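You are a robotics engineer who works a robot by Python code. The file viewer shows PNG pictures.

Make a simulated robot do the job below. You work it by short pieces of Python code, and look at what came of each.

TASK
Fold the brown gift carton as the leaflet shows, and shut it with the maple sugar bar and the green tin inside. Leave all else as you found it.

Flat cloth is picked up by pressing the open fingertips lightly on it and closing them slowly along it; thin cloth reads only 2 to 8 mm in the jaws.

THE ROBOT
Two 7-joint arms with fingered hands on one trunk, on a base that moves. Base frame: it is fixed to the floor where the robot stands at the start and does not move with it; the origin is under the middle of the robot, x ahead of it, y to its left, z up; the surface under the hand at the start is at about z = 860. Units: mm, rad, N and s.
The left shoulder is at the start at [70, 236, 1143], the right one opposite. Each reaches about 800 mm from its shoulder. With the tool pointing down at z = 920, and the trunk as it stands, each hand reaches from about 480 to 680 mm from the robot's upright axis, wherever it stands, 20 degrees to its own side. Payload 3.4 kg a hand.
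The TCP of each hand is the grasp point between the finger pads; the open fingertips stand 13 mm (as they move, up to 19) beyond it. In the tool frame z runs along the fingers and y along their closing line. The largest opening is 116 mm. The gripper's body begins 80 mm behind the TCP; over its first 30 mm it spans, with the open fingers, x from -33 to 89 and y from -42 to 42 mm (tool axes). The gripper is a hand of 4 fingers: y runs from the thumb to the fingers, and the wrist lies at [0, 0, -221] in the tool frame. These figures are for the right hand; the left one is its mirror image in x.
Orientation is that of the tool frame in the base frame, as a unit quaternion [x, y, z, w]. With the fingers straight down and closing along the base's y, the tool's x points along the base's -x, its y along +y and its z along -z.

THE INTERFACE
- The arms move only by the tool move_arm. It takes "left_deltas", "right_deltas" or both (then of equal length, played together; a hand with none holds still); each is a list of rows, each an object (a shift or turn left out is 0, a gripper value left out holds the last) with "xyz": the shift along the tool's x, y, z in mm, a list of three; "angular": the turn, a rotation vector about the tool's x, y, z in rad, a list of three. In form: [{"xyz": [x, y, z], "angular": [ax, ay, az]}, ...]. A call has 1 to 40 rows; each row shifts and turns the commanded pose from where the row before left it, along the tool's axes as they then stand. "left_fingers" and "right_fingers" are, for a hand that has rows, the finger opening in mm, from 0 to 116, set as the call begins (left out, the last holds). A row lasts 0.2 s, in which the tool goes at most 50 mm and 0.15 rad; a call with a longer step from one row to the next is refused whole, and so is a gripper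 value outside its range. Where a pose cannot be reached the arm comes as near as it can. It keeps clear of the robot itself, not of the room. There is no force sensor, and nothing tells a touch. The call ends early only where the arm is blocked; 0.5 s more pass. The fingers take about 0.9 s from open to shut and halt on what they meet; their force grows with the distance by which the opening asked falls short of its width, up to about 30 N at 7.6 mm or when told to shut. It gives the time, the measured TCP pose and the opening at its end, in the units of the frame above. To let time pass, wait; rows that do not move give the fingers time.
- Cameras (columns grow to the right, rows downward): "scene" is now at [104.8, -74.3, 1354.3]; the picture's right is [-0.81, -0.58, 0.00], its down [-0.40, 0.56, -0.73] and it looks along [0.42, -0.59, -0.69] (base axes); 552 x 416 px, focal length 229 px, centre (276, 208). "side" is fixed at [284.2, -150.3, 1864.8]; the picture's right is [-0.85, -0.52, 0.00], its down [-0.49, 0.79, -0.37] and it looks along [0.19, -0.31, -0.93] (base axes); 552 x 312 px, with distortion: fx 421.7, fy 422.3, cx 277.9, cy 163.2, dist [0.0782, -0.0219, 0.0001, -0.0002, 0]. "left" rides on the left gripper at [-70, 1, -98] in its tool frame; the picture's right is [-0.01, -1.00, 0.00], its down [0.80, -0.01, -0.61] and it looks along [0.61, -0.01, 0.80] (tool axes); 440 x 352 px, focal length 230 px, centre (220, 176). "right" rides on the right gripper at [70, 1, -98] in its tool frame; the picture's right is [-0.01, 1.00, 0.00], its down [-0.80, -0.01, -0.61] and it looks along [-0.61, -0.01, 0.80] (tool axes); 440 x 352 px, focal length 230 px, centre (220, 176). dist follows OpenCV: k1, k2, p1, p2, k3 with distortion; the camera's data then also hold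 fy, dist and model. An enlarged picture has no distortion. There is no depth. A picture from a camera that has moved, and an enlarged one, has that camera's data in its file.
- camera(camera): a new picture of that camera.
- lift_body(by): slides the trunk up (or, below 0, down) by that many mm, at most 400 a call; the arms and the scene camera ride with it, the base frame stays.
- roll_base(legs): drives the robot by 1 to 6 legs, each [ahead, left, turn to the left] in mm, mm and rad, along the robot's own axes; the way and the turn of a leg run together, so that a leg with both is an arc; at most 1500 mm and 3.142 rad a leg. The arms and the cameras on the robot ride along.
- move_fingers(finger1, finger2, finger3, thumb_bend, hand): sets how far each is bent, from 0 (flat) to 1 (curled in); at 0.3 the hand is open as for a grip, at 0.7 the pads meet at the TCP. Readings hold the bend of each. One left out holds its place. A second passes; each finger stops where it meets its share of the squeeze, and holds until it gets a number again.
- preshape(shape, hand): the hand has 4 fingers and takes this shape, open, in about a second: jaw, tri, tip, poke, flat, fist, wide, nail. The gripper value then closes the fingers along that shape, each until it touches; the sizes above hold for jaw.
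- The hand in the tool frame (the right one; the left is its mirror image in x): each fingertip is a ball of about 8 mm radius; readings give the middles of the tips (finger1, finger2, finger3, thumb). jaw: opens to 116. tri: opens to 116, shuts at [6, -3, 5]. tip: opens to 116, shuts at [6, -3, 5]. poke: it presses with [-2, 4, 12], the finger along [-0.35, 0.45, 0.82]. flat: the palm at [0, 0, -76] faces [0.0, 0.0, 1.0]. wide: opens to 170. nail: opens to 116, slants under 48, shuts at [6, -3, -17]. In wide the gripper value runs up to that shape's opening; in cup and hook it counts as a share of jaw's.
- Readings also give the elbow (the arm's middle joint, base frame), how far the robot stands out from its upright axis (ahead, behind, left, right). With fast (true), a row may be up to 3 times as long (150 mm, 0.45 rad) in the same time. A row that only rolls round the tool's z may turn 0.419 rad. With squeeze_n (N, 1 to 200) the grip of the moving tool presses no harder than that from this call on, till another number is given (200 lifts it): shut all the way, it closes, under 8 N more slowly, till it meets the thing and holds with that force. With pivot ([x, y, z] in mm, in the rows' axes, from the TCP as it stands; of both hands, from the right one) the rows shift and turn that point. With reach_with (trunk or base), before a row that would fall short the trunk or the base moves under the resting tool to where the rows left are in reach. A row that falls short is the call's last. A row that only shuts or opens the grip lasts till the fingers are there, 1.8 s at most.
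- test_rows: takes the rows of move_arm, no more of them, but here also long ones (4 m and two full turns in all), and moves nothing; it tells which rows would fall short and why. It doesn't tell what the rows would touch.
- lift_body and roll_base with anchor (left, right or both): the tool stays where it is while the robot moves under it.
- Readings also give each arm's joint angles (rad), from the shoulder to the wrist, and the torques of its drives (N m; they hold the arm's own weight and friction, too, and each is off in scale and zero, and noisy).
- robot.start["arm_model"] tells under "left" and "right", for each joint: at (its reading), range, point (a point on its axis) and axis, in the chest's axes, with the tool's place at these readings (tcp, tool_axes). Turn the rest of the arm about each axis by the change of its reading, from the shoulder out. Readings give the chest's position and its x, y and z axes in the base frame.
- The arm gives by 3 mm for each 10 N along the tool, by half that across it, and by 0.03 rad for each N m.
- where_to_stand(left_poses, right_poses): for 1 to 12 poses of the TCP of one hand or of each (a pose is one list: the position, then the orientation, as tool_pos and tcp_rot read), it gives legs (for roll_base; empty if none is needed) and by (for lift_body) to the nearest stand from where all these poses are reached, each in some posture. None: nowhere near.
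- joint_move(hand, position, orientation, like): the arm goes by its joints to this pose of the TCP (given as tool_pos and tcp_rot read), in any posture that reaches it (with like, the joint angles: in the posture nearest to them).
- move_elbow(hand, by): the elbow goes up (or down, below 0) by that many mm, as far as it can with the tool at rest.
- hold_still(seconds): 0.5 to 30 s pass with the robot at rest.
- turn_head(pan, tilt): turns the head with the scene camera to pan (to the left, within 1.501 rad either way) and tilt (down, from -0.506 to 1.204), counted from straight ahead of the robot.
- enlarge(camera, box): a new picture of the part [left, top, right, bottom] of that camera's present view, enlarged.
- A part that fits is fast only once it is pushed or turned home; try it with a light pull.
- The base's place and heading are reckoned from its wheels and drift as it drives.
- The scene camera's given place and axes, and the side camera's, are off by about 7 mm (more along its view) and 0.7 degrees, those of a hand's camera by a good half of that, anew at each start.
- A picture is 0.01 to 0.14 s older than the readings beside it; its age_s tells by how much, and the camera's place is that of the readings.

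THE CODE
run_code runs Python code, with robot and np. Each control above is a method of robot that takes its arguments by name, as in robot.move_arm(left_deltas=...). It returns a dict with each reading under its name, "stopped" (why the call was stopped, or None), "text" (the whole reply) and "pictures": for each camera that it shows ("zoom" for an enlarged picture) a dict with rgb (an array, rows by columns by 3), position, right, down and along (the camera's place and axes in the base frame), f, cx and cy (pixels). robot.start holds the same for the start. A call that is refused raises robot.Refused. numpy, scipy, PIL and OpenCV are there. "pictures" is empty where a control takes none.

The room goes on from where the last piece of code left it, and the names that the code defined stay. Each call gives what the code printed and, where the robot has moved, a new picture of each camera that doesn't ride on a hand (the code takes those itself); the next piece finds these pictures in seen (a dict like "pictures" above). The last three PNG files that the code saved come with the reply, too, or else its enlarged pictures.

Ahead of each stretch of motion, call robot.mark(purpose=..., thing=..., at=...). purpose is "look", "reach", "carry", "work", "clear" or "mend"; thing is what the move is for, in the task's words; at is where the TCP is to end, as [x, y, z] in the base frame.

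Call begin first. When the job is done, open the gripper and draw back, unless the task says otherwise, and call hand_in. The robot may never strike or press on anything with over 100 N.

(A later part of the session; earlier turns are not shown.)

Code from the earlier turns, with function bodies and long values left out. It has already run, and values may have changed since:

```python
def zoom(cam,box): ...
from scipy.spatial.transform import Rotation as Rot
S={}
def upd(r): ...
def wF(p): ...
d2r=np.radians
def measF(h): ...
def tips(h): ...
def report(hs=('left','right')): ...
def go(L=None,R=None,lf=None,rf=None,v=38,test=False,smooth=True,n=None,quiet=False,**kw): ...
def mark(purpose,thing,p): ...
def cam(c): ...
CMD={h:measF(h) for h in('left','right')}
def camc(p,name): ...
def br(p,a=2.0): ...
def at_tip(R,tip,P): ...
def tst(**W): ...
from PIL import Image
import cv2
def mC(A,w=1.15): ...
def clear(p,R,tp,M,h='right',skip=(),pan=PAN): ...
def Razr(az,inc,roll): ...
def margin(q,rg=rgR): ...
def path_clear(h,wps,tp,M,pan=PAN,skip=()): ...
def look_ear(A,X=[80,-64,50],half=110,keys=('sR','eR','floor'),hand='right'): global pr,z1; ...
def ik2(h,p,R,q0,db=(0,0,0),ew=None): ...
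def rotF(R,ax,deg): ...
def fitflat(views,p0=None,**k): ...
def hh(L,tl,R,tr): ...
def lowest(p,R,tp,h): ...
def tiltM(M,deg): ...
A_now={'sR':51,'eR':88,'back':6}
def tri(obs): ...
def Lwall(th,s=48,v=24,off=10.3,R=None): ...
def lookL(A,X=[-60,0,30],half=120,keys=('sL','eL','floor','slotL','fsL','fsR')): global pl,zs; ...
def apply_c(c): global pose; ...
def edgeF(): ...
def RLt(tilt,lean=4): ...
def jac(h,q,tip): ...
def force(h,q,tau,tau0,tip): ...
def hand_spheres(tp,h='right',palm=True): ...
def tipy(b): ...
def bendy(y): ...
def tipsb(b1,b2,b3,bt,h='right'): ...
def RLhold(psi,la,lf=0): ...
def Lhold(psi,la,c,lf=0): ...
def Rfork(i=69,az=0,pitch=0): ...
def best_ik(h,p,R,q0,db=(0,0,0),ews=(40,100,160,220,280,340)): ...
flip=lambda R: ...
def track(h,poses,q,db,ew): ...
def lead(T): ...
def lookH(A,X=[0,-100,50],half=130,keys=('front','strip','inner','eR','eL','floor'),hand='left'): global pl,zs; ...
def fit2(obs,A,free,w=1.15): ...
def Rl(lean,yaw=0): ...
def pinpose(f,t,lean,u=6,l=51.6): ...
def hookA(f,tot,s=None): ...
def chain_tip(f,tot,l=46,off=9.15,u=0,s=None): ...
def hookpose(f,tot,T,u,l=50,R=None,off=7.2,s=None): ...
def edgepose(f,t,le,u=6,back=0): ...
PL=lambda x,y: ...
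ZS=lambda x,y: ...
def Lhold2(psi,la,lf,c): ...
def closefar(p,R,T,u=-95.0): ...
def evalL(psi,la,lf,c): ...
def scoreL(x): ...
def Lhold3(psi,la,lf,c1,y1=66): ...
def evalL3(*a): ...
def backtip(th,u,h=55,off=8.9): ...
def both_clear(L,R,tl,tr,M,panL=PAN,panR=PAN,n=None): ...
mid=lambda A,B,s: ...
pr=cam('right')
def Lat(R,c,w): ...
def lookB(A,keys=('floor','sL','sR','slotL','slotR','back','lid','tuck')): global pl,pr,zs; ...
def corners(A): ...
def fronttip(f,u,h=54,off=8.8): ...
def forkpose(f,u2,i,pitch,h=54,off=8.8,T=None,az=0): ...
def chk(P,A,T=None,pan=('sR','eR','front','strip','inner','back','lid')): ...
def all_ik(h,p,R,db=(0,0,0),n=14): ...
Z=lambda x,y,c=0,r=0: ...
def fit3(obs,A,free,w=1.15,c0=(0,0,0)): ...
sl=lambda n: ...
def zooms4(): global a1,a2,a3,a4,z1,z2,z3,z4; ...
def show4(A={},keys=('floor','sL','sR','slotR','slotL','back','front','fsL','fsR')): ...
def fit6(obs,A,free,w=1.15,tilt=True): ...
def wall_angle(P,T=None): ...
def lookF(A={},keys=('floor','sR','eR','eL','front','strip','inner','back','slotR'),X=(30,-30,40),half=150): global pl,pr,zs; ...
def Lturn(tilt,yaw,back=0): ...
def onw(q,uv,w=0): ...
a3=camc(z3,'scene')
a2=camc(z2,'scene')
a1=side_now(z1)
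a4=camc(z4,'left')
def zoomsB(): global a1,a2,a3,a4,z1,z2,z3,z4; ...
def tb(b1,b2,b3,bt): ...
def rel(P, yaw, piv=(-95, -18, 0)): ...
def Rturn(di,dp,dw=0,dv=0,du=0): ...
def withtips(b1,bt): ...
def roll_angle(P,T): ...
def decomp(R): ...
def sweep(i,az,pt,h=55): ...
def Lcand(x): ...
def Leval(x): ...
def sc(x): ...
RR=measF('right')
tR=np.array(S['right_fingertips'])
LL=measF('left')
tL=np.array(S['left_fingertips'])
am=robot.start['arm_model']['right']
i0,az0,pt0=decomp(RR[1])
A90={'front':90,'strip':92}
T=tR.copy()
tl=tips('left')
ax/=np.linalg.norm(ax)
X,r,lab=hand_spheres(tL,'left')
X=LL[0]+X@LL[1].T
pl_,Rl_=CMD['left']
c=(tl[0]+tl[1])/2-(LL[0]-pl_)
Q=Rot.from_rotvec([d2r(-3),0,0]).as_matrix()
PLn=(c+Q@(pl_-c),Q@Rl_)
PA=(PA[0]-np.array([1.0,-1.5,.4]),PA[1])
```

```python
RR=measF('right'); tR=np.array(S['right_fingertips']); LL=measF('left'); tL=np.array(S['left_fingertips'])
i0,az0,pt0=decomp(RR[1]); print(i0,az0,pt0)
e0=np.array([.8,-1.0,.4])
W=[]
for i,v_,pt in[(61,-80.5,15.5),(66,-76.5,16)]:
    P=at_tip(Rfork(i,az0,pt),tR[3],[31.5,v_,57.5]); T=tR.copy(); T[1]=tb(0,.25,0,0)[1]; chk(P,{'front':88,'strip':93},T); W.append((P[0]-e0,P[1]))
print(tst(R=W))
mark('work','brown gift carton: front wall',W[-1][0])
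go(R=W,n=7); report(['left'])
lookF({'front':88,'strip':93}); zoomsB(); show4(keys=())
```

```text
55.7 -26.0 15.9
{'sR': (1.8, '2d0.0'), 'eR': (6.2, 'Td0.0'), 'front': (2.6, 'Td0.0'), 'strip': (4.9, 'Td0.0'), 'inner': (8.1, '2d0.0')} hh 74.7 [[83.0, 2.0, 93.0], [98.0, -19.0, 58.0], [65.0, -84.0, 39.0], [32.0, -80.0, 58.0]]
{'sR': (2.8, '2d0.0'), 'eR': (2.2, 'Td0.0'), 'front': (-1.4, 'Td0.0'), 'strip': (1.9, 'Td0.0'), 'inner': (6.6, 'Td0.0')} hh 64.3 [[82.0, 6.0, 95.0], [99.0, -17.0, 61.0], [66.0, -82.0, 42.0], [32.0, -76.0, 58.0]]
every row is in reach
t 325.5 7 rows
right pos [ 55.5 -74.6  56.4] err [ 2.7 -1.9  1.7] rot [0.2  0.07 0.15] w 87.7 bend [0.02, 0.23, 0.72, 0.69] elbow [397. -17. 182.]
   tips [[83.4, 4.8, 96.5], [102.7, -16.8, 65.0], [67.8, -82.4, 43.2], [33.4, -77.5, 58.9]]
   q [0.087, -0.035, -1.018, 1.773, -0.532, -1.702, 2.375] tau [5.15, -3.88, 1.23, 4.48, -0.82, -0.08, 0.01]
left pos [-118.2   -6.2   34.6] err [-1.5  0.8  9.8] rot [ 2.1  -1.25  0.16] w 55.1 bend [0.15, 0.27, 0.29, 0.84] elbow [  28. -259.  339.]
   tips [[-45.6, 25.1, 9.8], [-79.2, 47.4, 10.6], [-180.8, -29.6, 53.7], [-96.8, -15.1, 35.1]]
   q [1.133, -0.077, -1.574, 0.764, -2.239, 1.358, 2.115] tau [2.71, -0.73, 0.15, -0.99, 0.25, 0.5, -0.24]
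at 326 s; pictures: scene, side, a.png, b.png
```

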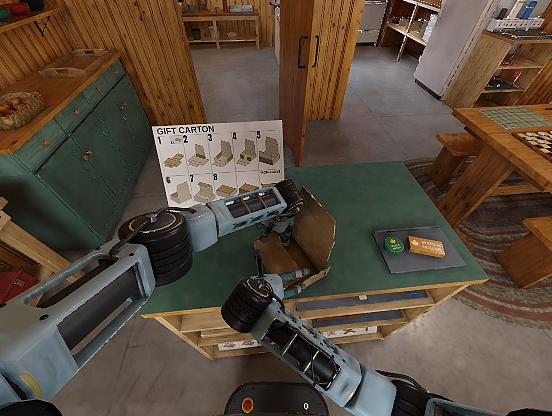

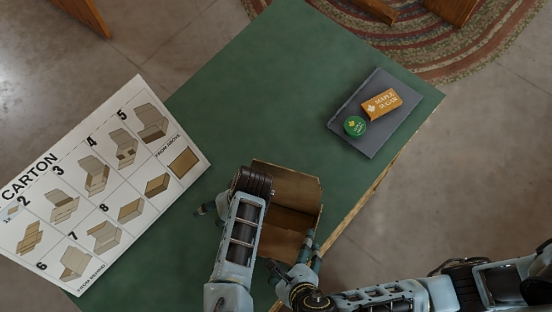

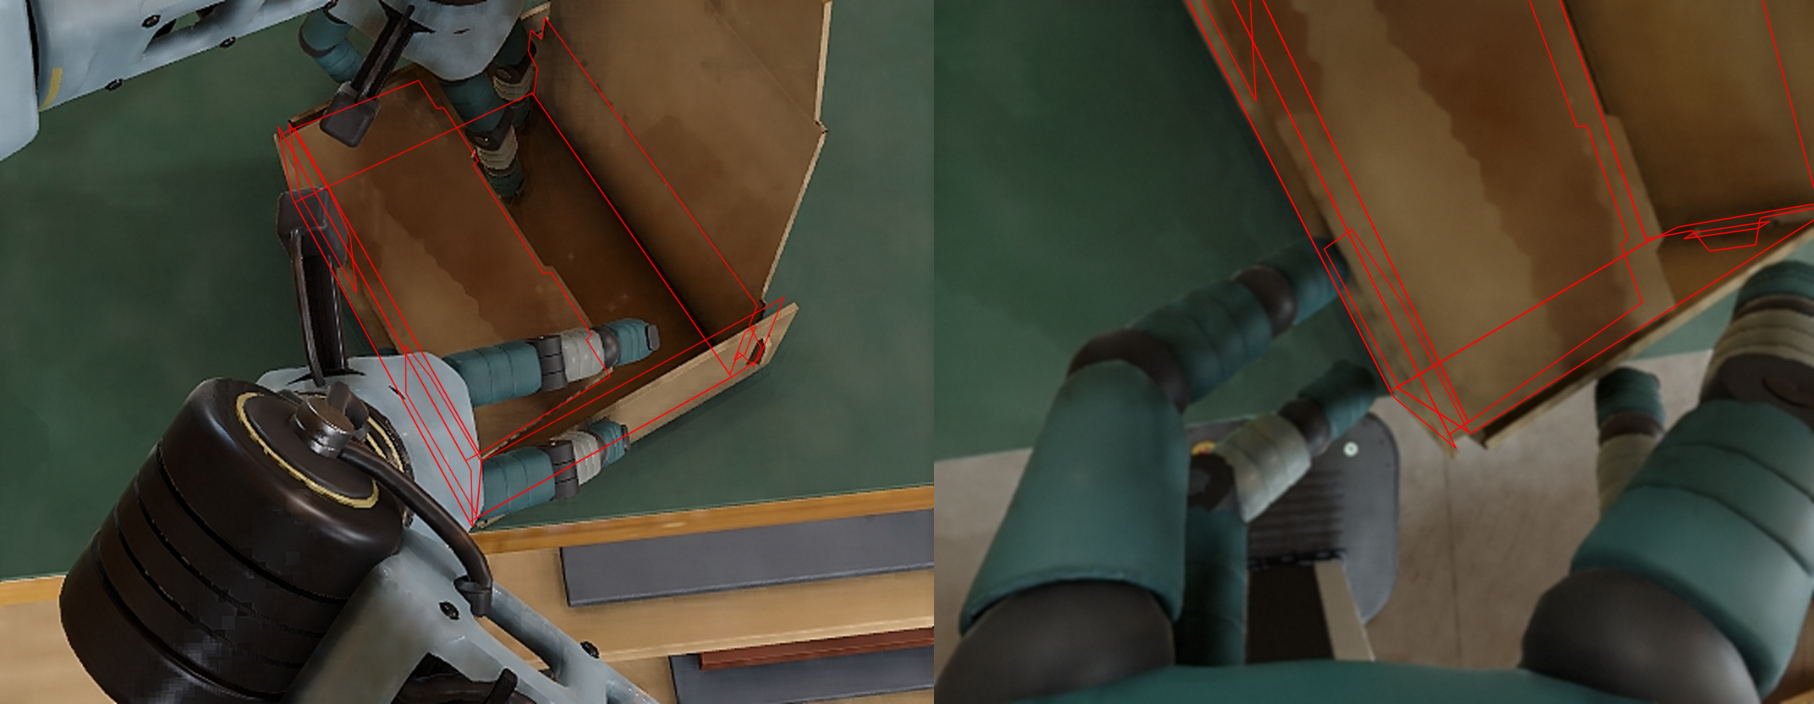

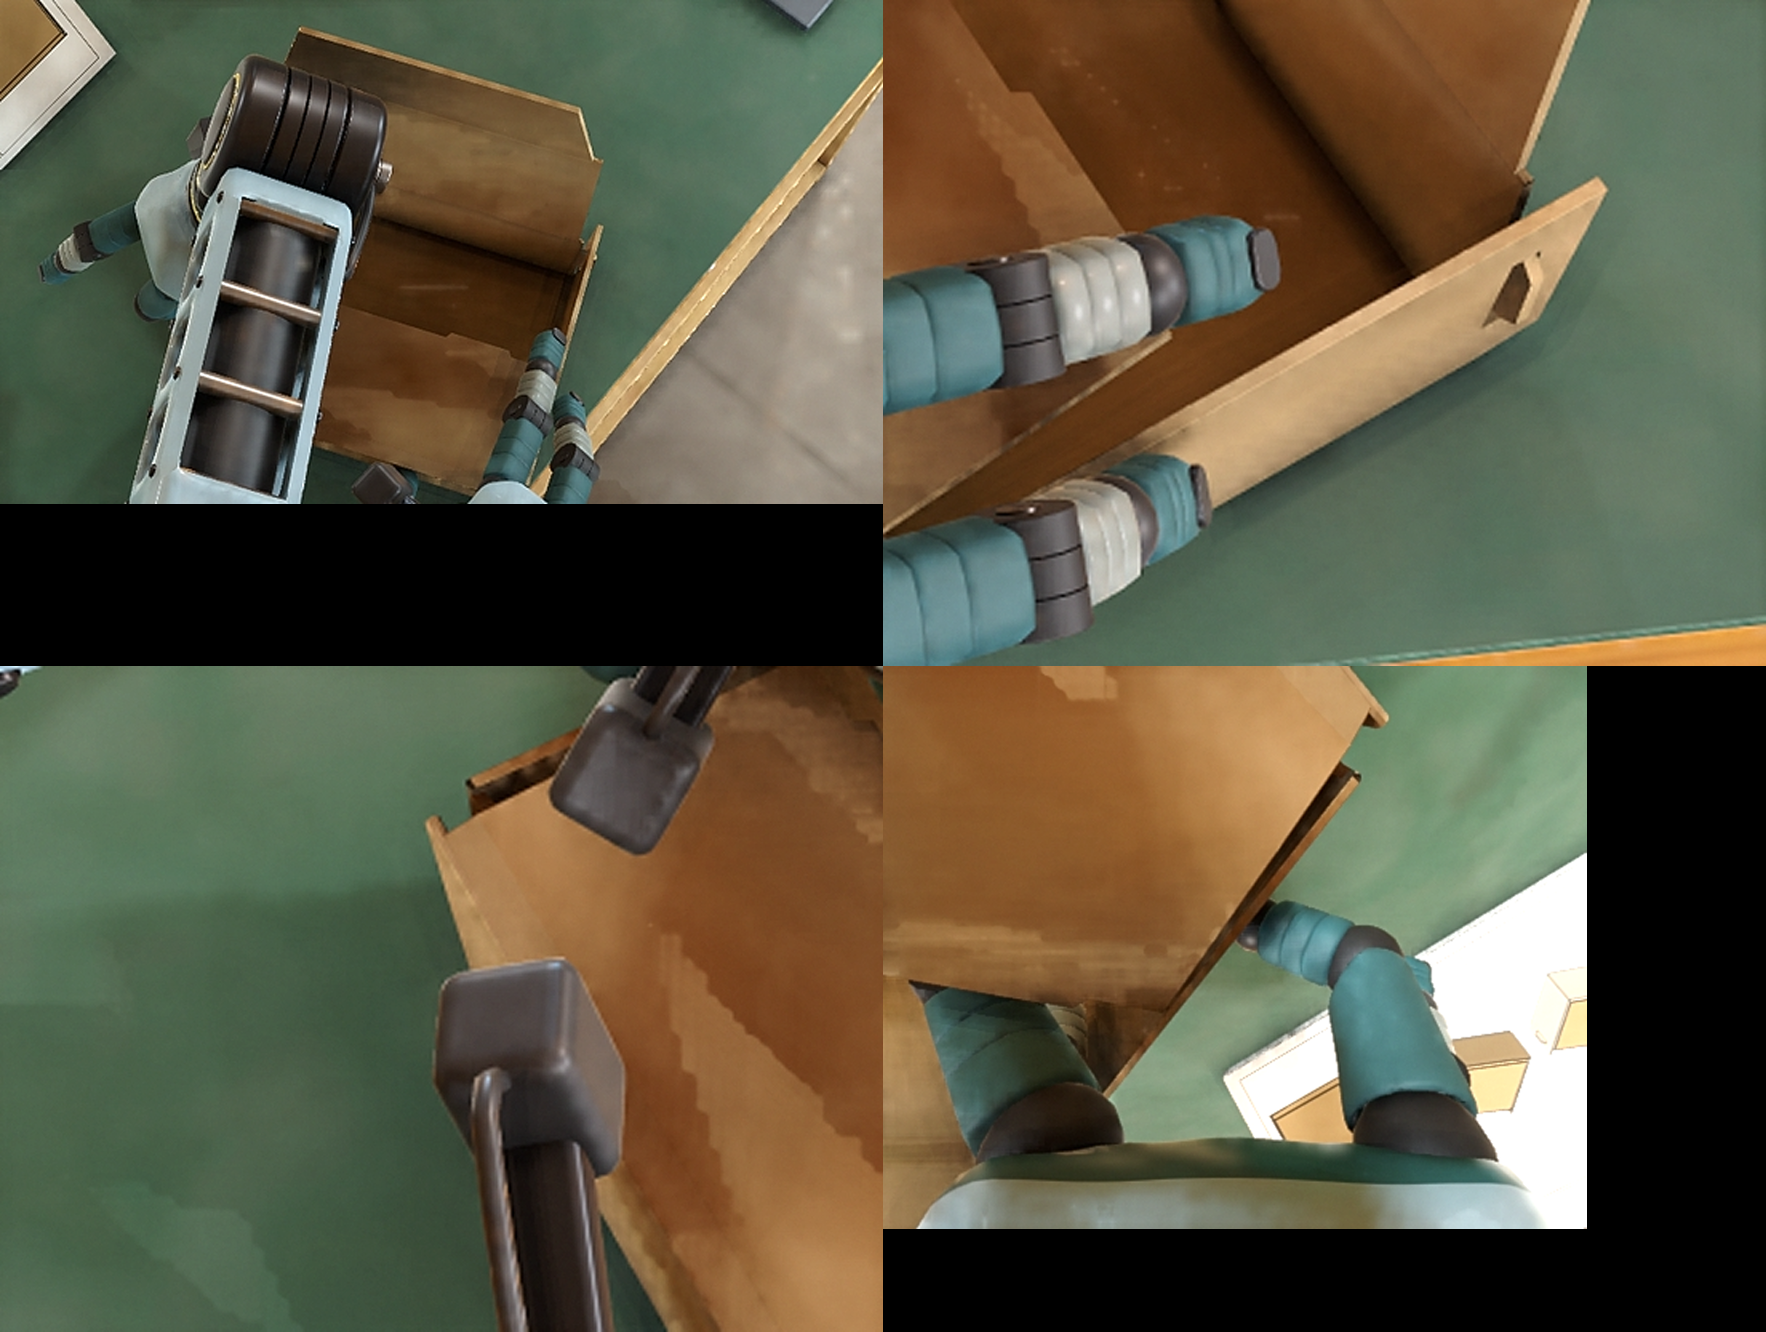

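```python
obs=[(a2,('sR',2),Z(1602,184,1,0)),(a2,('inner',7),Z(1032,93,1,0)),(a2,('inner',10),Z(1170,333,1,0)),
 (a3,('front',1),Z(432,822,0,1)),(a3,('sL',1),Z(470,784,0,1)),
 (a1,('sR',2),Z(600,227,0,0)),(a1,('lid',2),Z(600,162,0,0)),(a1,('tuck',2),Z(579,110,0,0)),(a1,('tuck',1),Z(301,30,0,0)),(a1,('inner',7),Z(454,333,0,0)),(a1,('inner',8),Z(510,351,0,0)),
 (a4,('sL',1),Z(1355,779,1,1)),(a4,('inner',1),Z(1168,1010,1,1)),(a4,('front',1),Z(1384,720,1,1)),
 (camc(pr,'right'),('front',2),PL(1454,455)),(camc(pr,'right'),('sR',1),PL(1485,446)),(camc(pr,'right'),('inner',10),PL(1674,305))]
x,MM=fit6(obs,A_now,['front','strip','back','sL','sR'],tilt=False)
x,MM=fit6(obs,A_now,['front','strip','back','sL','sR'],tilt=True)
p=cam('right'); z=zoom('right',[170,130,400,290]); Image.fromarray(np.hstack([cv2.resize(br(z,1.8),None,fx=2,fy=2,interpolation=cv2.INTER_CUBIC)])).save('a.png')
```

```text
{'front': 85.1, 'strip': 86.6, 'back': 88.2, 'sL': 85.6, 'sR': 85.2} [ 1.   1.3 -0.9  0.   0.   0. ] res [-0.5 -1.3 -2.  -1.5 -0.6 -0.2 -1.1 -0.9 -0.7  0.   1.2 -1.6  2.6  0.2  1.9  0.7  1.2  0.  -2.  -0.7 -0.4 -0.6  0.3 -0.8 -0.4 -0.4 -0.2  0.5  0.9  0.2  1.
  0.3 -0.4  1. ]
{'front': 84.9, 'strip': 85.3, 'back': 88.9, 'sL': 84.4, 'sR': 85.7} [ 1.8 -0.2 -0.8 -1.4 -0.6 -2.2] res [-1.4  0.  -2.1 -1.4 -0.8 -0.4 -0.9 -0.2 -0.9 -0.   0.6 -0.8  1.4  0.3  0.4  0.2  0.3 -0.  -2.  -0.6 -0.5 -0.5 -0.3 -0.3 -0.6 -1.3 -1.4  0.4  0.9  0.4  0.9
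 -0.1 -0.1  1.1]
at 326 s; pictures: a.png
```

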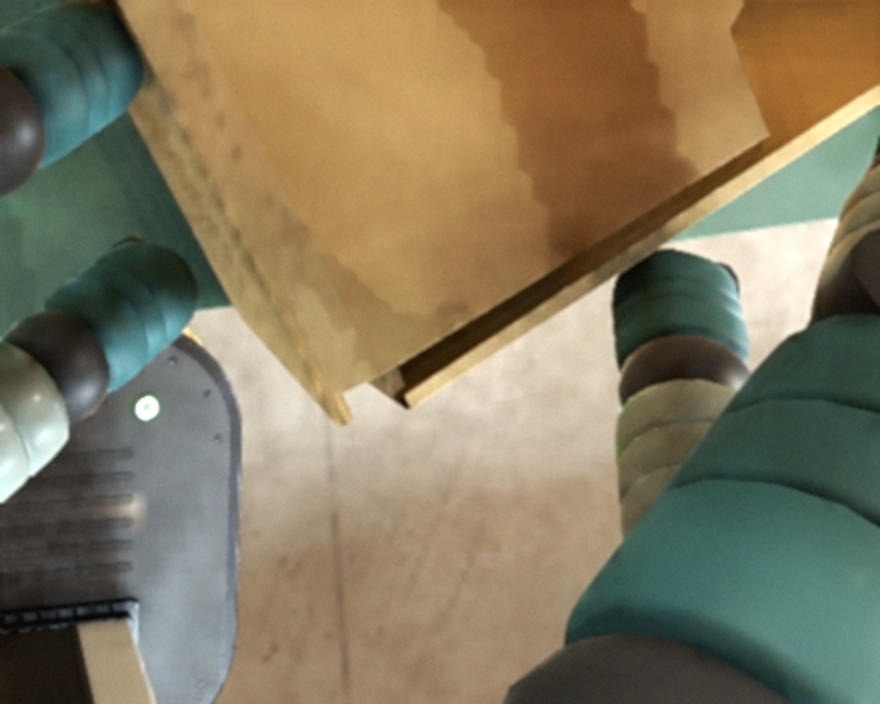

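```python
apply_c((1.0,1.0,-0.9)); A_now.update(front=85,strip=86.5,sL=85.5,sR=85)
RR=measF('right'); tR=np.array(S['right_fingertips']); LL=measF('left'); tL=np.array(S['left_fingertips'])
i0,az0,pt0=decomp(RR[1]); print(i0,az0,pt0,tips('right').round(1).tolist())
print('L',clear(*LL,tL,mC(A_now),'left',pan=['inner','tuck','lid']))
def offw(X,f): f=d2r(f); return -(X[1]+66.9)*np.sin(f)-(X[2]-1.15)*np.cos(f)
print([round(offw(x_,85),1) for x_ in tips('right')[2:]])
def wallpose(i,az,pt,uT,wT,f,T,off=7.6):
    R=Rfork(i,az,pt); p=np.array([uT,-80,wT])-R@T[3]
    o=min(offw(p+R@T[k],f) for k in(2,3)); p[1]+=(o-off)/np.sin(d2r(f)); return p,R
def fore(P):
    a=LL[0]+LL[1]@[0,0,-221]; b=wF(S['left_elbow']); w=P[0]+P[1]@[0,0,-221]; t=np.clip((w-a)@(b-a)/((b-a)@(b-a)),0,1); return round(float(np.linalg.norm(w-a-t*(b-a))))
print(fore(RR))
W=[]
for i,az,pt,uT in[(69,-26,23,31),(71,-19,26,27),(72,-9,26,21)]:
    P=wallpose(i,az,pt,uT,58,86,tR); chk(P,{'front':86},tR); print('   fore',fore(P)); W.append(P)
print(tst(R=W))
for i,az,pt in[(72,-9,26),(72,-9,10),(72,-5,0),(76,-5,5)]:
  for wT in(58,30):
    P=wallpose(i,az,pt,21,wT,90,tR); print(i,az,pt,wT,fore(P),hh(LL,tL,P,tR),tst(R=W+[P]))
```

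```text
66.2 -26.7 16.3 [[82.5, 2.5, 96.5], [101.4, -19.4, 65.0], [65.4, -84.4, 43.2], [31.1, -79.0, 58.9]]
L {'inner': (1.8, '1p0.5'), 'tuck': (9.2, 'wrist'), 'lid': (14.0, '2p0.2')}
[np.float64(13.8), np.float64(7.0)]
150
{'sR': (2.7, '2d0.0'), 'eR': (4.1, 'Td0.0'), 'front': (-1.5, 'Td0.0'), 'strip': (1.3, 'Td0.0'), 'inner': (6.5, 'Td0.0')} hh 67.4 [[81.0, -1.0, 106.0], [101.0, -20.0, 73.0], [66.0, -83.0, 44.0], [31.0, -78.0, 58.0]]
   fore 145
{'sR': (6.4, '2d0.0'), 'eR': (4.7, 'Td0.0'), 'front': (-1.5, 'Td0.0'), 'strip': (1.3, 'Td0.0'), 'inner': (1.4, '2d0.0')} hh 63.8 [[65.0, 1.0, 112.0], [89.0, -14.0, 81.0], [63.0, -79.0, 46.0], [27.0, -78.0, 58.0]]
   fore 138
{'sR': (20.0, '2d0.0'), 'eR': (4.2, '3d0.0'), 'front': (-1.5, '3d0.0'), 'strip': (5.0, 'Td0.0'), 'inner': (2.8, '2d0.0')} hh 62.3 [[41.0, 1.0, 114.0], [71.0, -11.0, 86.0], [58.0, -78.0, 50.0], [21.0, -83.0, 58.0]]
   fore 127
every row is in reach
72 -9 26 58 127 (59.8, 'cam', 'cam') every row is in reach
72 -9 26 30 143 (48.9, 'cam', 'cam') every row is in reach
72 -9 10 58 126 (42.6, 'cam', 'cam') every row is in reach
72 -9 10 30 135 (25.1, 'cam', 'cam') every row is in reach
72 -5 0 58 133 (36.5, 'cam', 'cam') every row is in reach
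72 -5 0 30 139 (17.2, 'cam', 'cam') every row is in reach
76 -5 5 58 114 (32.8, 'cam', 'cam') every row is in reach
76 -5 5 30 121 (12.7, 'cam', 'cam') every row is in reach
at 326 s; pictures: scene, side
```

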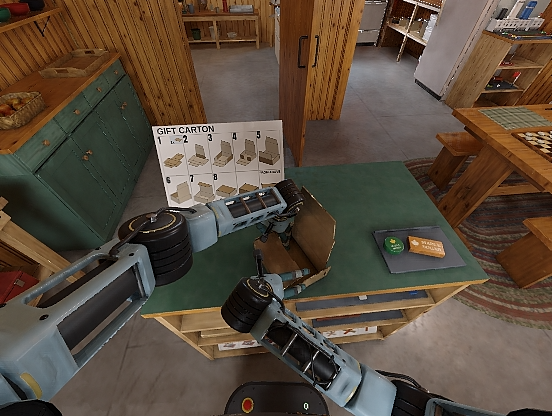

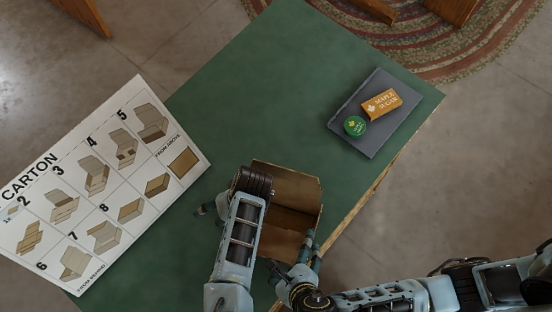

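```python
T=tR.copy(); T[2]=tb(0,0,.645,0)[2]; print(T)
e0=np.array([1.8,-1.6,1.0])
W=[]
for i,az,pt,uT in[(69,-26,24,30),(71,-18,29,26),(72,-9,29,22),(72,-3,28,19)]:
    P=wallpose(i,az,pt,uT,57,86.5,T,off=7.2); chk(P,{'front':86,'strip':82},T); W.append((P[0]-e0,P[1]))
print(tst(R=W))
mark('work','brown gift carton: inner front wall',W[-1][0])
upd(robot.move_fingers(finger3=.645,hand='right')); report(['right'])
go(R=W,n=10); report(['left'])
lookF({'front':86}); zoomsB(); show4(keys=())
```

```text
[[ 18.6    90.9    -9.6  ]
 [-18.9    72.8     0.1  ]
 [-18.5   -15.143   5.107]
 [ 18.6   -11.5     4.9  ]]
{'sR': (2.0, '2d0.0'), 'eR': (3.2, 'Td0.0'), 'front': (-2.4, 'Td0.0'), 'strip': (1.4, 'Td0.0'), 'inner': (6.5, 'Td0.0')} hh 66.7 [[80.0, -1.0, 106.0], [100.0, -19.0, 73.0], [59.0, -89.0, 37.0], [30.0, -78.0, 57.0]]
{'sR': (9.6, '2d0.0'), 'eR': (4.0, 'Td0.0'), 'front': (-2.4, 'Td0.0'), 'strip': (1.4, 'Td0.0'), 'inner': (-1.4, '2d0.0')} hh 65.3 [[62.0, -0.0, 115.0], [87.0, -14.0, 84.0], [58.0, -84.0, 39.0], [26.0, -78.0, 57.0]]
{'sR': (21.3, '2d0.0'), 'eR': (6.0, 'Td0.0'), 'front': (-2.4, 'Td0.0'), 'strip': (1.4, 'Td0.0'), 'inner': (-0.3, '2d0.0')} hh 61.6 [[42.0, 4.0, 118.0], [72.0, -6.0, 88.0], [56.0, -80.0, 42.0], [22.0, -78.0, 57.0]]
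{'eR': (3.1, '3d0.0'), 'front': (-2.4, 'Td0.0'), 'strip': (1.4, 'Td0.0'), 'inner': (-0.1, '2d0.0')} hh 55.1 [[29.0, 6.0, 117.0], [61.0, -2.0, 89.0], [54.0, -77.0, 44.0], [19.0, -78.0, 57.0]]
every row is in reach
right pos [ 53.2 -76.5  56.3] err [ 2.5 -1.9  1.6] rot [0.2  0.06 0.15] w 87.7 bend [0.02, 0.23, 0.64, 0.69] elbow [395. -24. 182.]
   tips [[82.4, 2.6, 96.4], [101.3, -19.3, 64.9], [59.9, -93.5, 39.8], [31.0, -79.0, 58.8]]
   q [0.087, -0.037, -1.018, 1.772, -0.532, -1.7, 2.375] tau [4.67, -3.61, 1.08, 4.48, -0.84, -0.14, -0.01]
t 328.9 10 rows
right pos [ 38.5 -67.8  61.2] err [ 1.5 -1.7  1.3] rot [0.4  0.06 0.17] w 87.1 bend [0.02, 0.23, 0.64, 0.69] elbow [363. -10. 192.]
   tips [[28.4, 5.6, 117.9], [60.1, -1.8, 90.1], [54.2, -77.8, 45.0], [18.5, -77.4, 57.9]]
   q [0.23, -0.045, -1.063, 1.689, -0.422, -1.791, 1.976] tau [6.92, -3.7, 1.31, 5.27, -0.94, 0.18, -0.05]
left pos [-119.4   -5.2   34.6] err [-1.5  0.9  9.8] rot [ 2.07 -1.26  0.12] w 55.1 bend [0.15, 0.27, 0.29, 0.84] elbow [  23. -261.  339.]
   tips [[-46.3, 24.8, 9.8], [-79.6, 47.8, 10.6], [-182.3, -27.6, 53.7], [-98.1, -14.4, 35.1]]
   q [1.133, -0.077, -1.574, 0.764, -2.239, 1.358, 2.114] tau [2.19, -0.38, 0.61, -0.66, 0.29, 0.39, -0.21]
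at 329 s; pictures: scene, side, a.png, b.png
```

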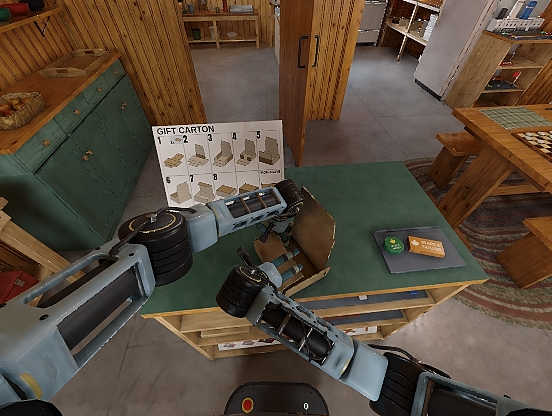

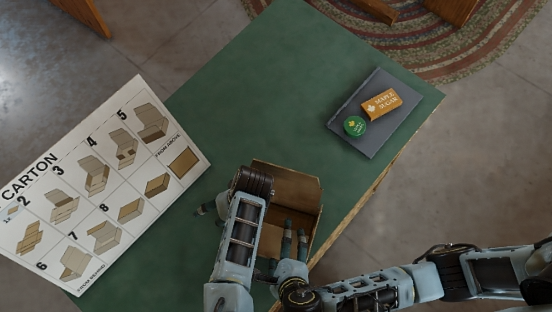

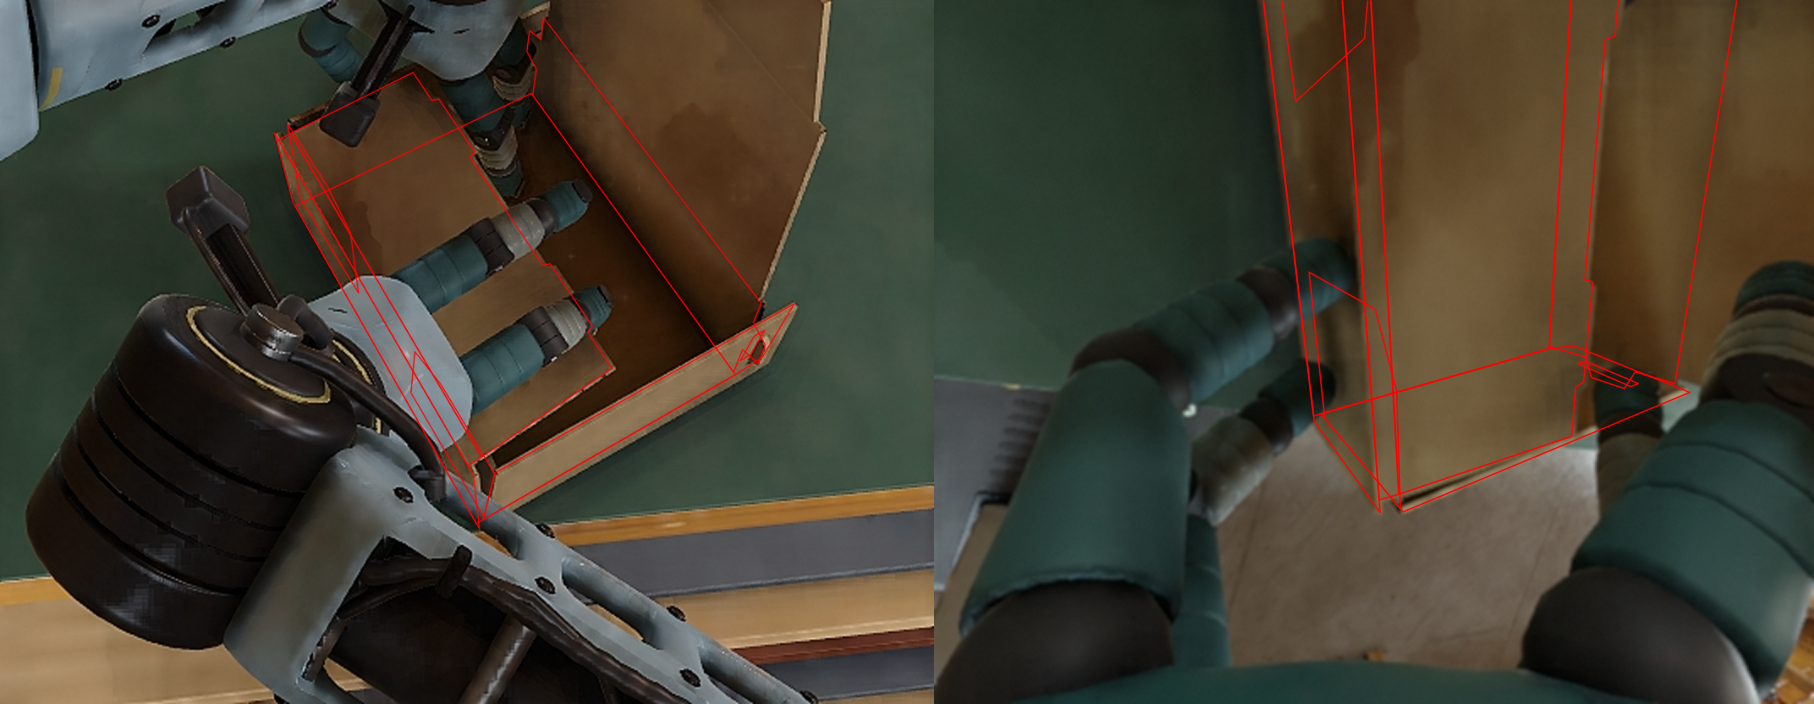

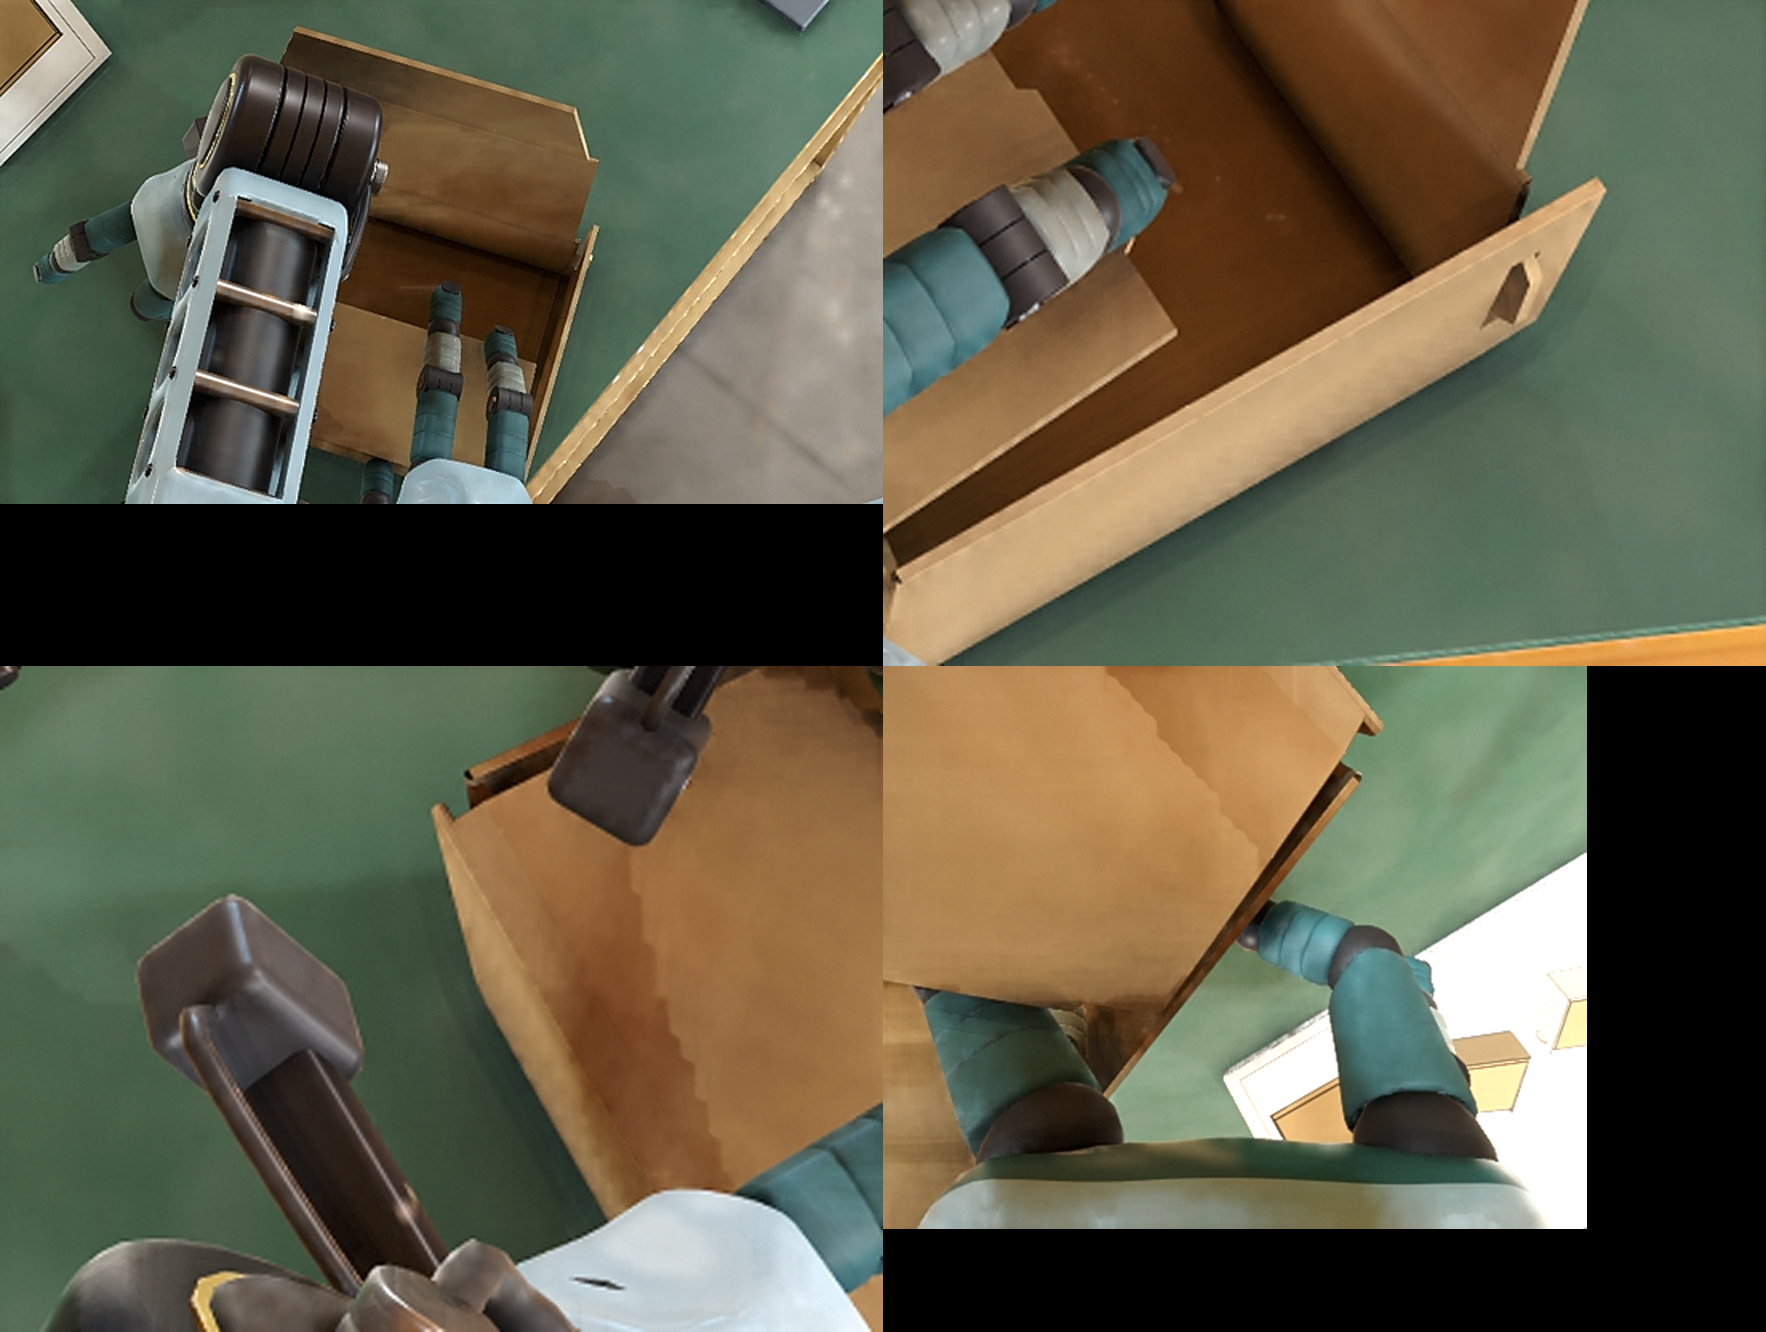

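```python
mark('work','brown gift carton: inner front wall',measF('right')[0]+[0,4,-3])
upd(robot.move_fingers(finger1=.43,finger2=.41,hand='right')); report(['right'])
tR=np.array(S['right_fingertips']); print(tR)
RR=measF('right'); print(decomp(RR[1]))
def rollpose(i,az,pt,u2,w2,f,T,off=7.2):
    R=Rfork(i,az,pt); p=np.array([u2,-20,w2])-R@T[1]
    o=min(offw(p+R@T[k],f) for k in(2,3)); p[1]+=(o-off)/np.sin(d2r(f)); return p,R
def theta(X):
    a,b=X[1]+60.7,X[2]-65.75; r=np.hypot(a,b); return round(float(np.degrees(np.arcsin(9.15/r)-np.arctan2(b,a))),1),round(float(np.sqrt(r*r-9.15**2)),1)
for pt,w2 in[(27,73),(24,68),(20,60),(15,50),(11,40),(10,34)]:
    P=rollpose(72,-2,pt,56,w2,90.5,tR); X=P[0]+tR@P[1].T; print(pt,w2,theta(X[1]),theta(X[0]),end=' '); chk(P,{'front':90,'strip':90,'inner':theta(X[1])[0],'sR':90},tR,pan=('sR','front','strip','inner'))
lookF({'front':86,'strip':94})
```

```text
right pos [ 37.4 -68.6  61.8] err [ 0.4 -2.4  1.9] rot [ 0.6  -0.08  0.1 ] w 57.7 bend [0.33, 0.4, 0.64, 0.69] elbow [360.  -8. 193.]
   tips [[20.6, -14.2, 93.3], [56.1, -18.2, 77.4], [53.1, -78.6, 45.6], [17.4, -77.6, 57.9]]
   q [0.232, -0.044, -1.065, 1.689, -0.422, -1.792, 1.974] tau [5.6, -4.72, 1.13, 4.49, -0.39, 0.2, 0.08]
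[[ 19.5  61.9   4.6]
 [-18.5  52.5   5. ]
 [-18.6 -15.7   3.9]
 [ 18.8 -10.8   5.2]]
[72.  -2.9 28.6]
27 73 (2.3, 47.1) (-14.6, 55.6) {'sR': (21.8, '2d0.1'), 'front': (-2.3, 'Td0.0'), 'strip': (3.6, 'Td0.0'), 'inner': (0.0, '2d0.0')} hh 52.4 [[20.0, -9.0, 89.0], [56.0, -13.0, 73.0], [54.0, -74.0, 43.0], [18.0, -74.0, 55.0]]
24 68 (8.2, 47.5) (-9.0, 55.2) {'sR': (20.1, '2d0.1'), 'front': (-2.3, 'Td0.0'), 'strip': (5.2, 'Td0.0'), 'inner': (-0.0, '2d0.0')} hh 50.1 [[20.0, -8.0, 83.0], [56.0, -12.0, 68.0], [54.0, -75.0, 41.0], [18.0, -74.0, 53.0]]
20 60 (17.3, 48.7) (-0.1, 55.1) {'sR': (17.5, '2d0.4'), 'front': (-2.3, 'Td0.0'), 'strip': (8.5, 'Td0.0'), 'inner': (-0.0, '2d0.0')} hh 43.5 [[20.0, -6.0, 75.0], [56.0, -12.0, 60.0], [54.0, -76.0, 38.0], [18.0, -74.0, 49.0]]
15 50 (27.6, 51.4) (10.5, 56.2) {'sR': (14.0, '2d0.6'), 'front': (-2.2, 'Td0.0'), 'strip': (11.6, 'Td0.1'), 'inner': (-0.0, '2d0.0')} hh 35.4 [[20.0, -4.0, 64.0], [56.0, -11.0, 50.0], [54.0, -77.0, 33.0], [18.0, -74.0, 45.0]]
11 40 (36.6, 55.5) (20.4, 58.6) {'sR': (10.8, '2d0.7'), 'front': (-2.2, 'Td0.0'), 'strip': (15.2, 'Td0.3'), 'inner': (-0.0, '2d0.0')} hh 27.9 [[20.0, -3.0, 54.0], [56.0, -11.0, 40.0], [54.0, -78.0, 28.0], [18.0, -74.0, 39.0]]
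10 34 (41.3, 58.5) (25.7, 60.3) {'sR': (8.7, '2d0.9'), 'front': (-2.2, 'Td0.0'), 'strip': (18.8, 'Td0.4'), 'inner': (-0.0, '2d0.0')} hh 24.1 [[20.0, -2.0, 48.0], [56.0, -11.0, 34.0], [54.0, -78.0, 23.0], [18.0, -74.0, 34.0]]
at 330 s; pictures: scene, side, a.png
```

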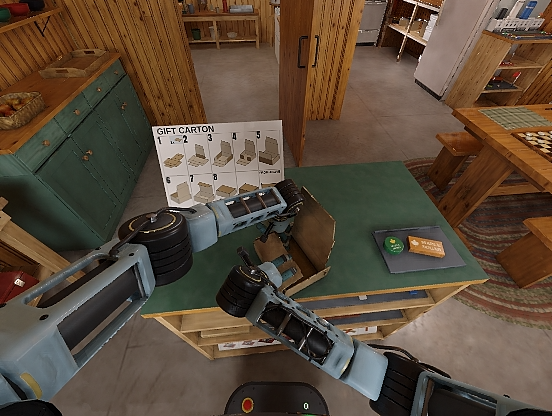

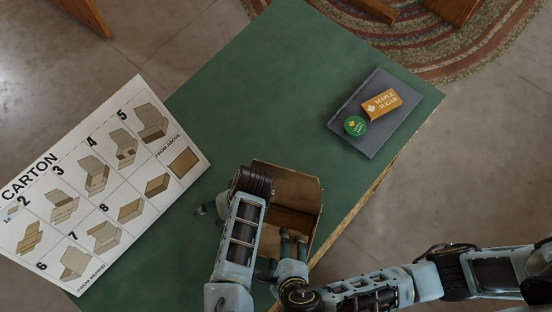

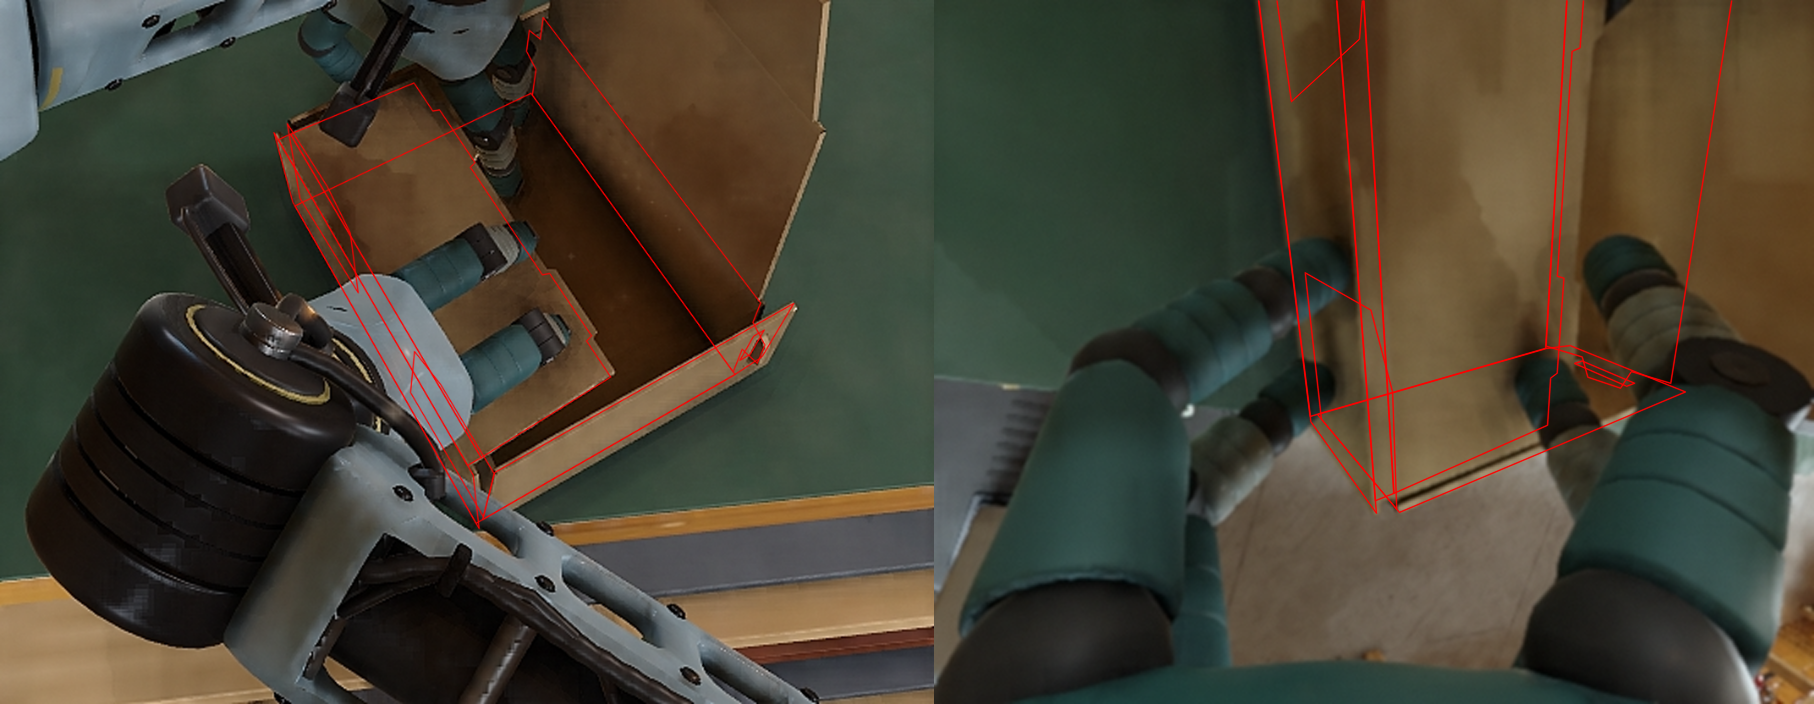

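```python
e0=np.array([1.0,-1.8,1.3])
W=[]
for pt,w2,f in[(28,76,89.5),(25,69,90.5),(20,59,90.5)]:
    P=rollpose(72,-2.5,pt,56,w2,f,tR); W.append((P[0]-e0,P[1]))
print(tst(R=W))
mark('work','brown gift carton: inner front wall',W[-1][0])
go(R=W,n=10); report(['left'])
lookF({'front':90,'strip':90,'inner':17}); zoomsB(); show4(keys=())
```

```text
every row is in reach
t 332.8 10 rows
right pos [ 38.9 -64.9  55.3] err [ 2.2 -2.7  5.5] rot [ 1.49 -0.01  0.11] w 41.9 bend [0.43, 0.4, 0.64, 0.69] elbow [370.  -3. 189.]
   tips [[21.0, -20.5, 73.5], [57.4, -14.3, 64.9], [54.7, -76.7, 40.5], [19.5, -73.6, 54.3]]
   q [0.201, -0.012, -0.983, 1.745, -0.323, -1.737, 1.943] tau [2.32, -1.15, 0.88, 1.14, 0.65, -0.31, 0.16]
left pos [-119.    -5.3   34.7] err [-1.2  0.7  9.9] rot [ 2.09 -1.09  0.37] w 54.7 bend [0.15, 0.27, 0.29, 0.84] elbow [  23. -260.  340.]
   tips [[-46.1, 25.0, 9.7], [-79.5, 47.7, 10.6], [-181.8, -28.0, 54.0], [-97.7, -14.5, 35.2]]
   q [1.133, -0.08, -1.576, 0.759, -2.241, 1.356, 2.117] tau [2.19, 0.36, -0.19, -1.01, 0.29, 0.76, -0.3]
at 333 s; pictures: scene, side, a.png, b.png
```

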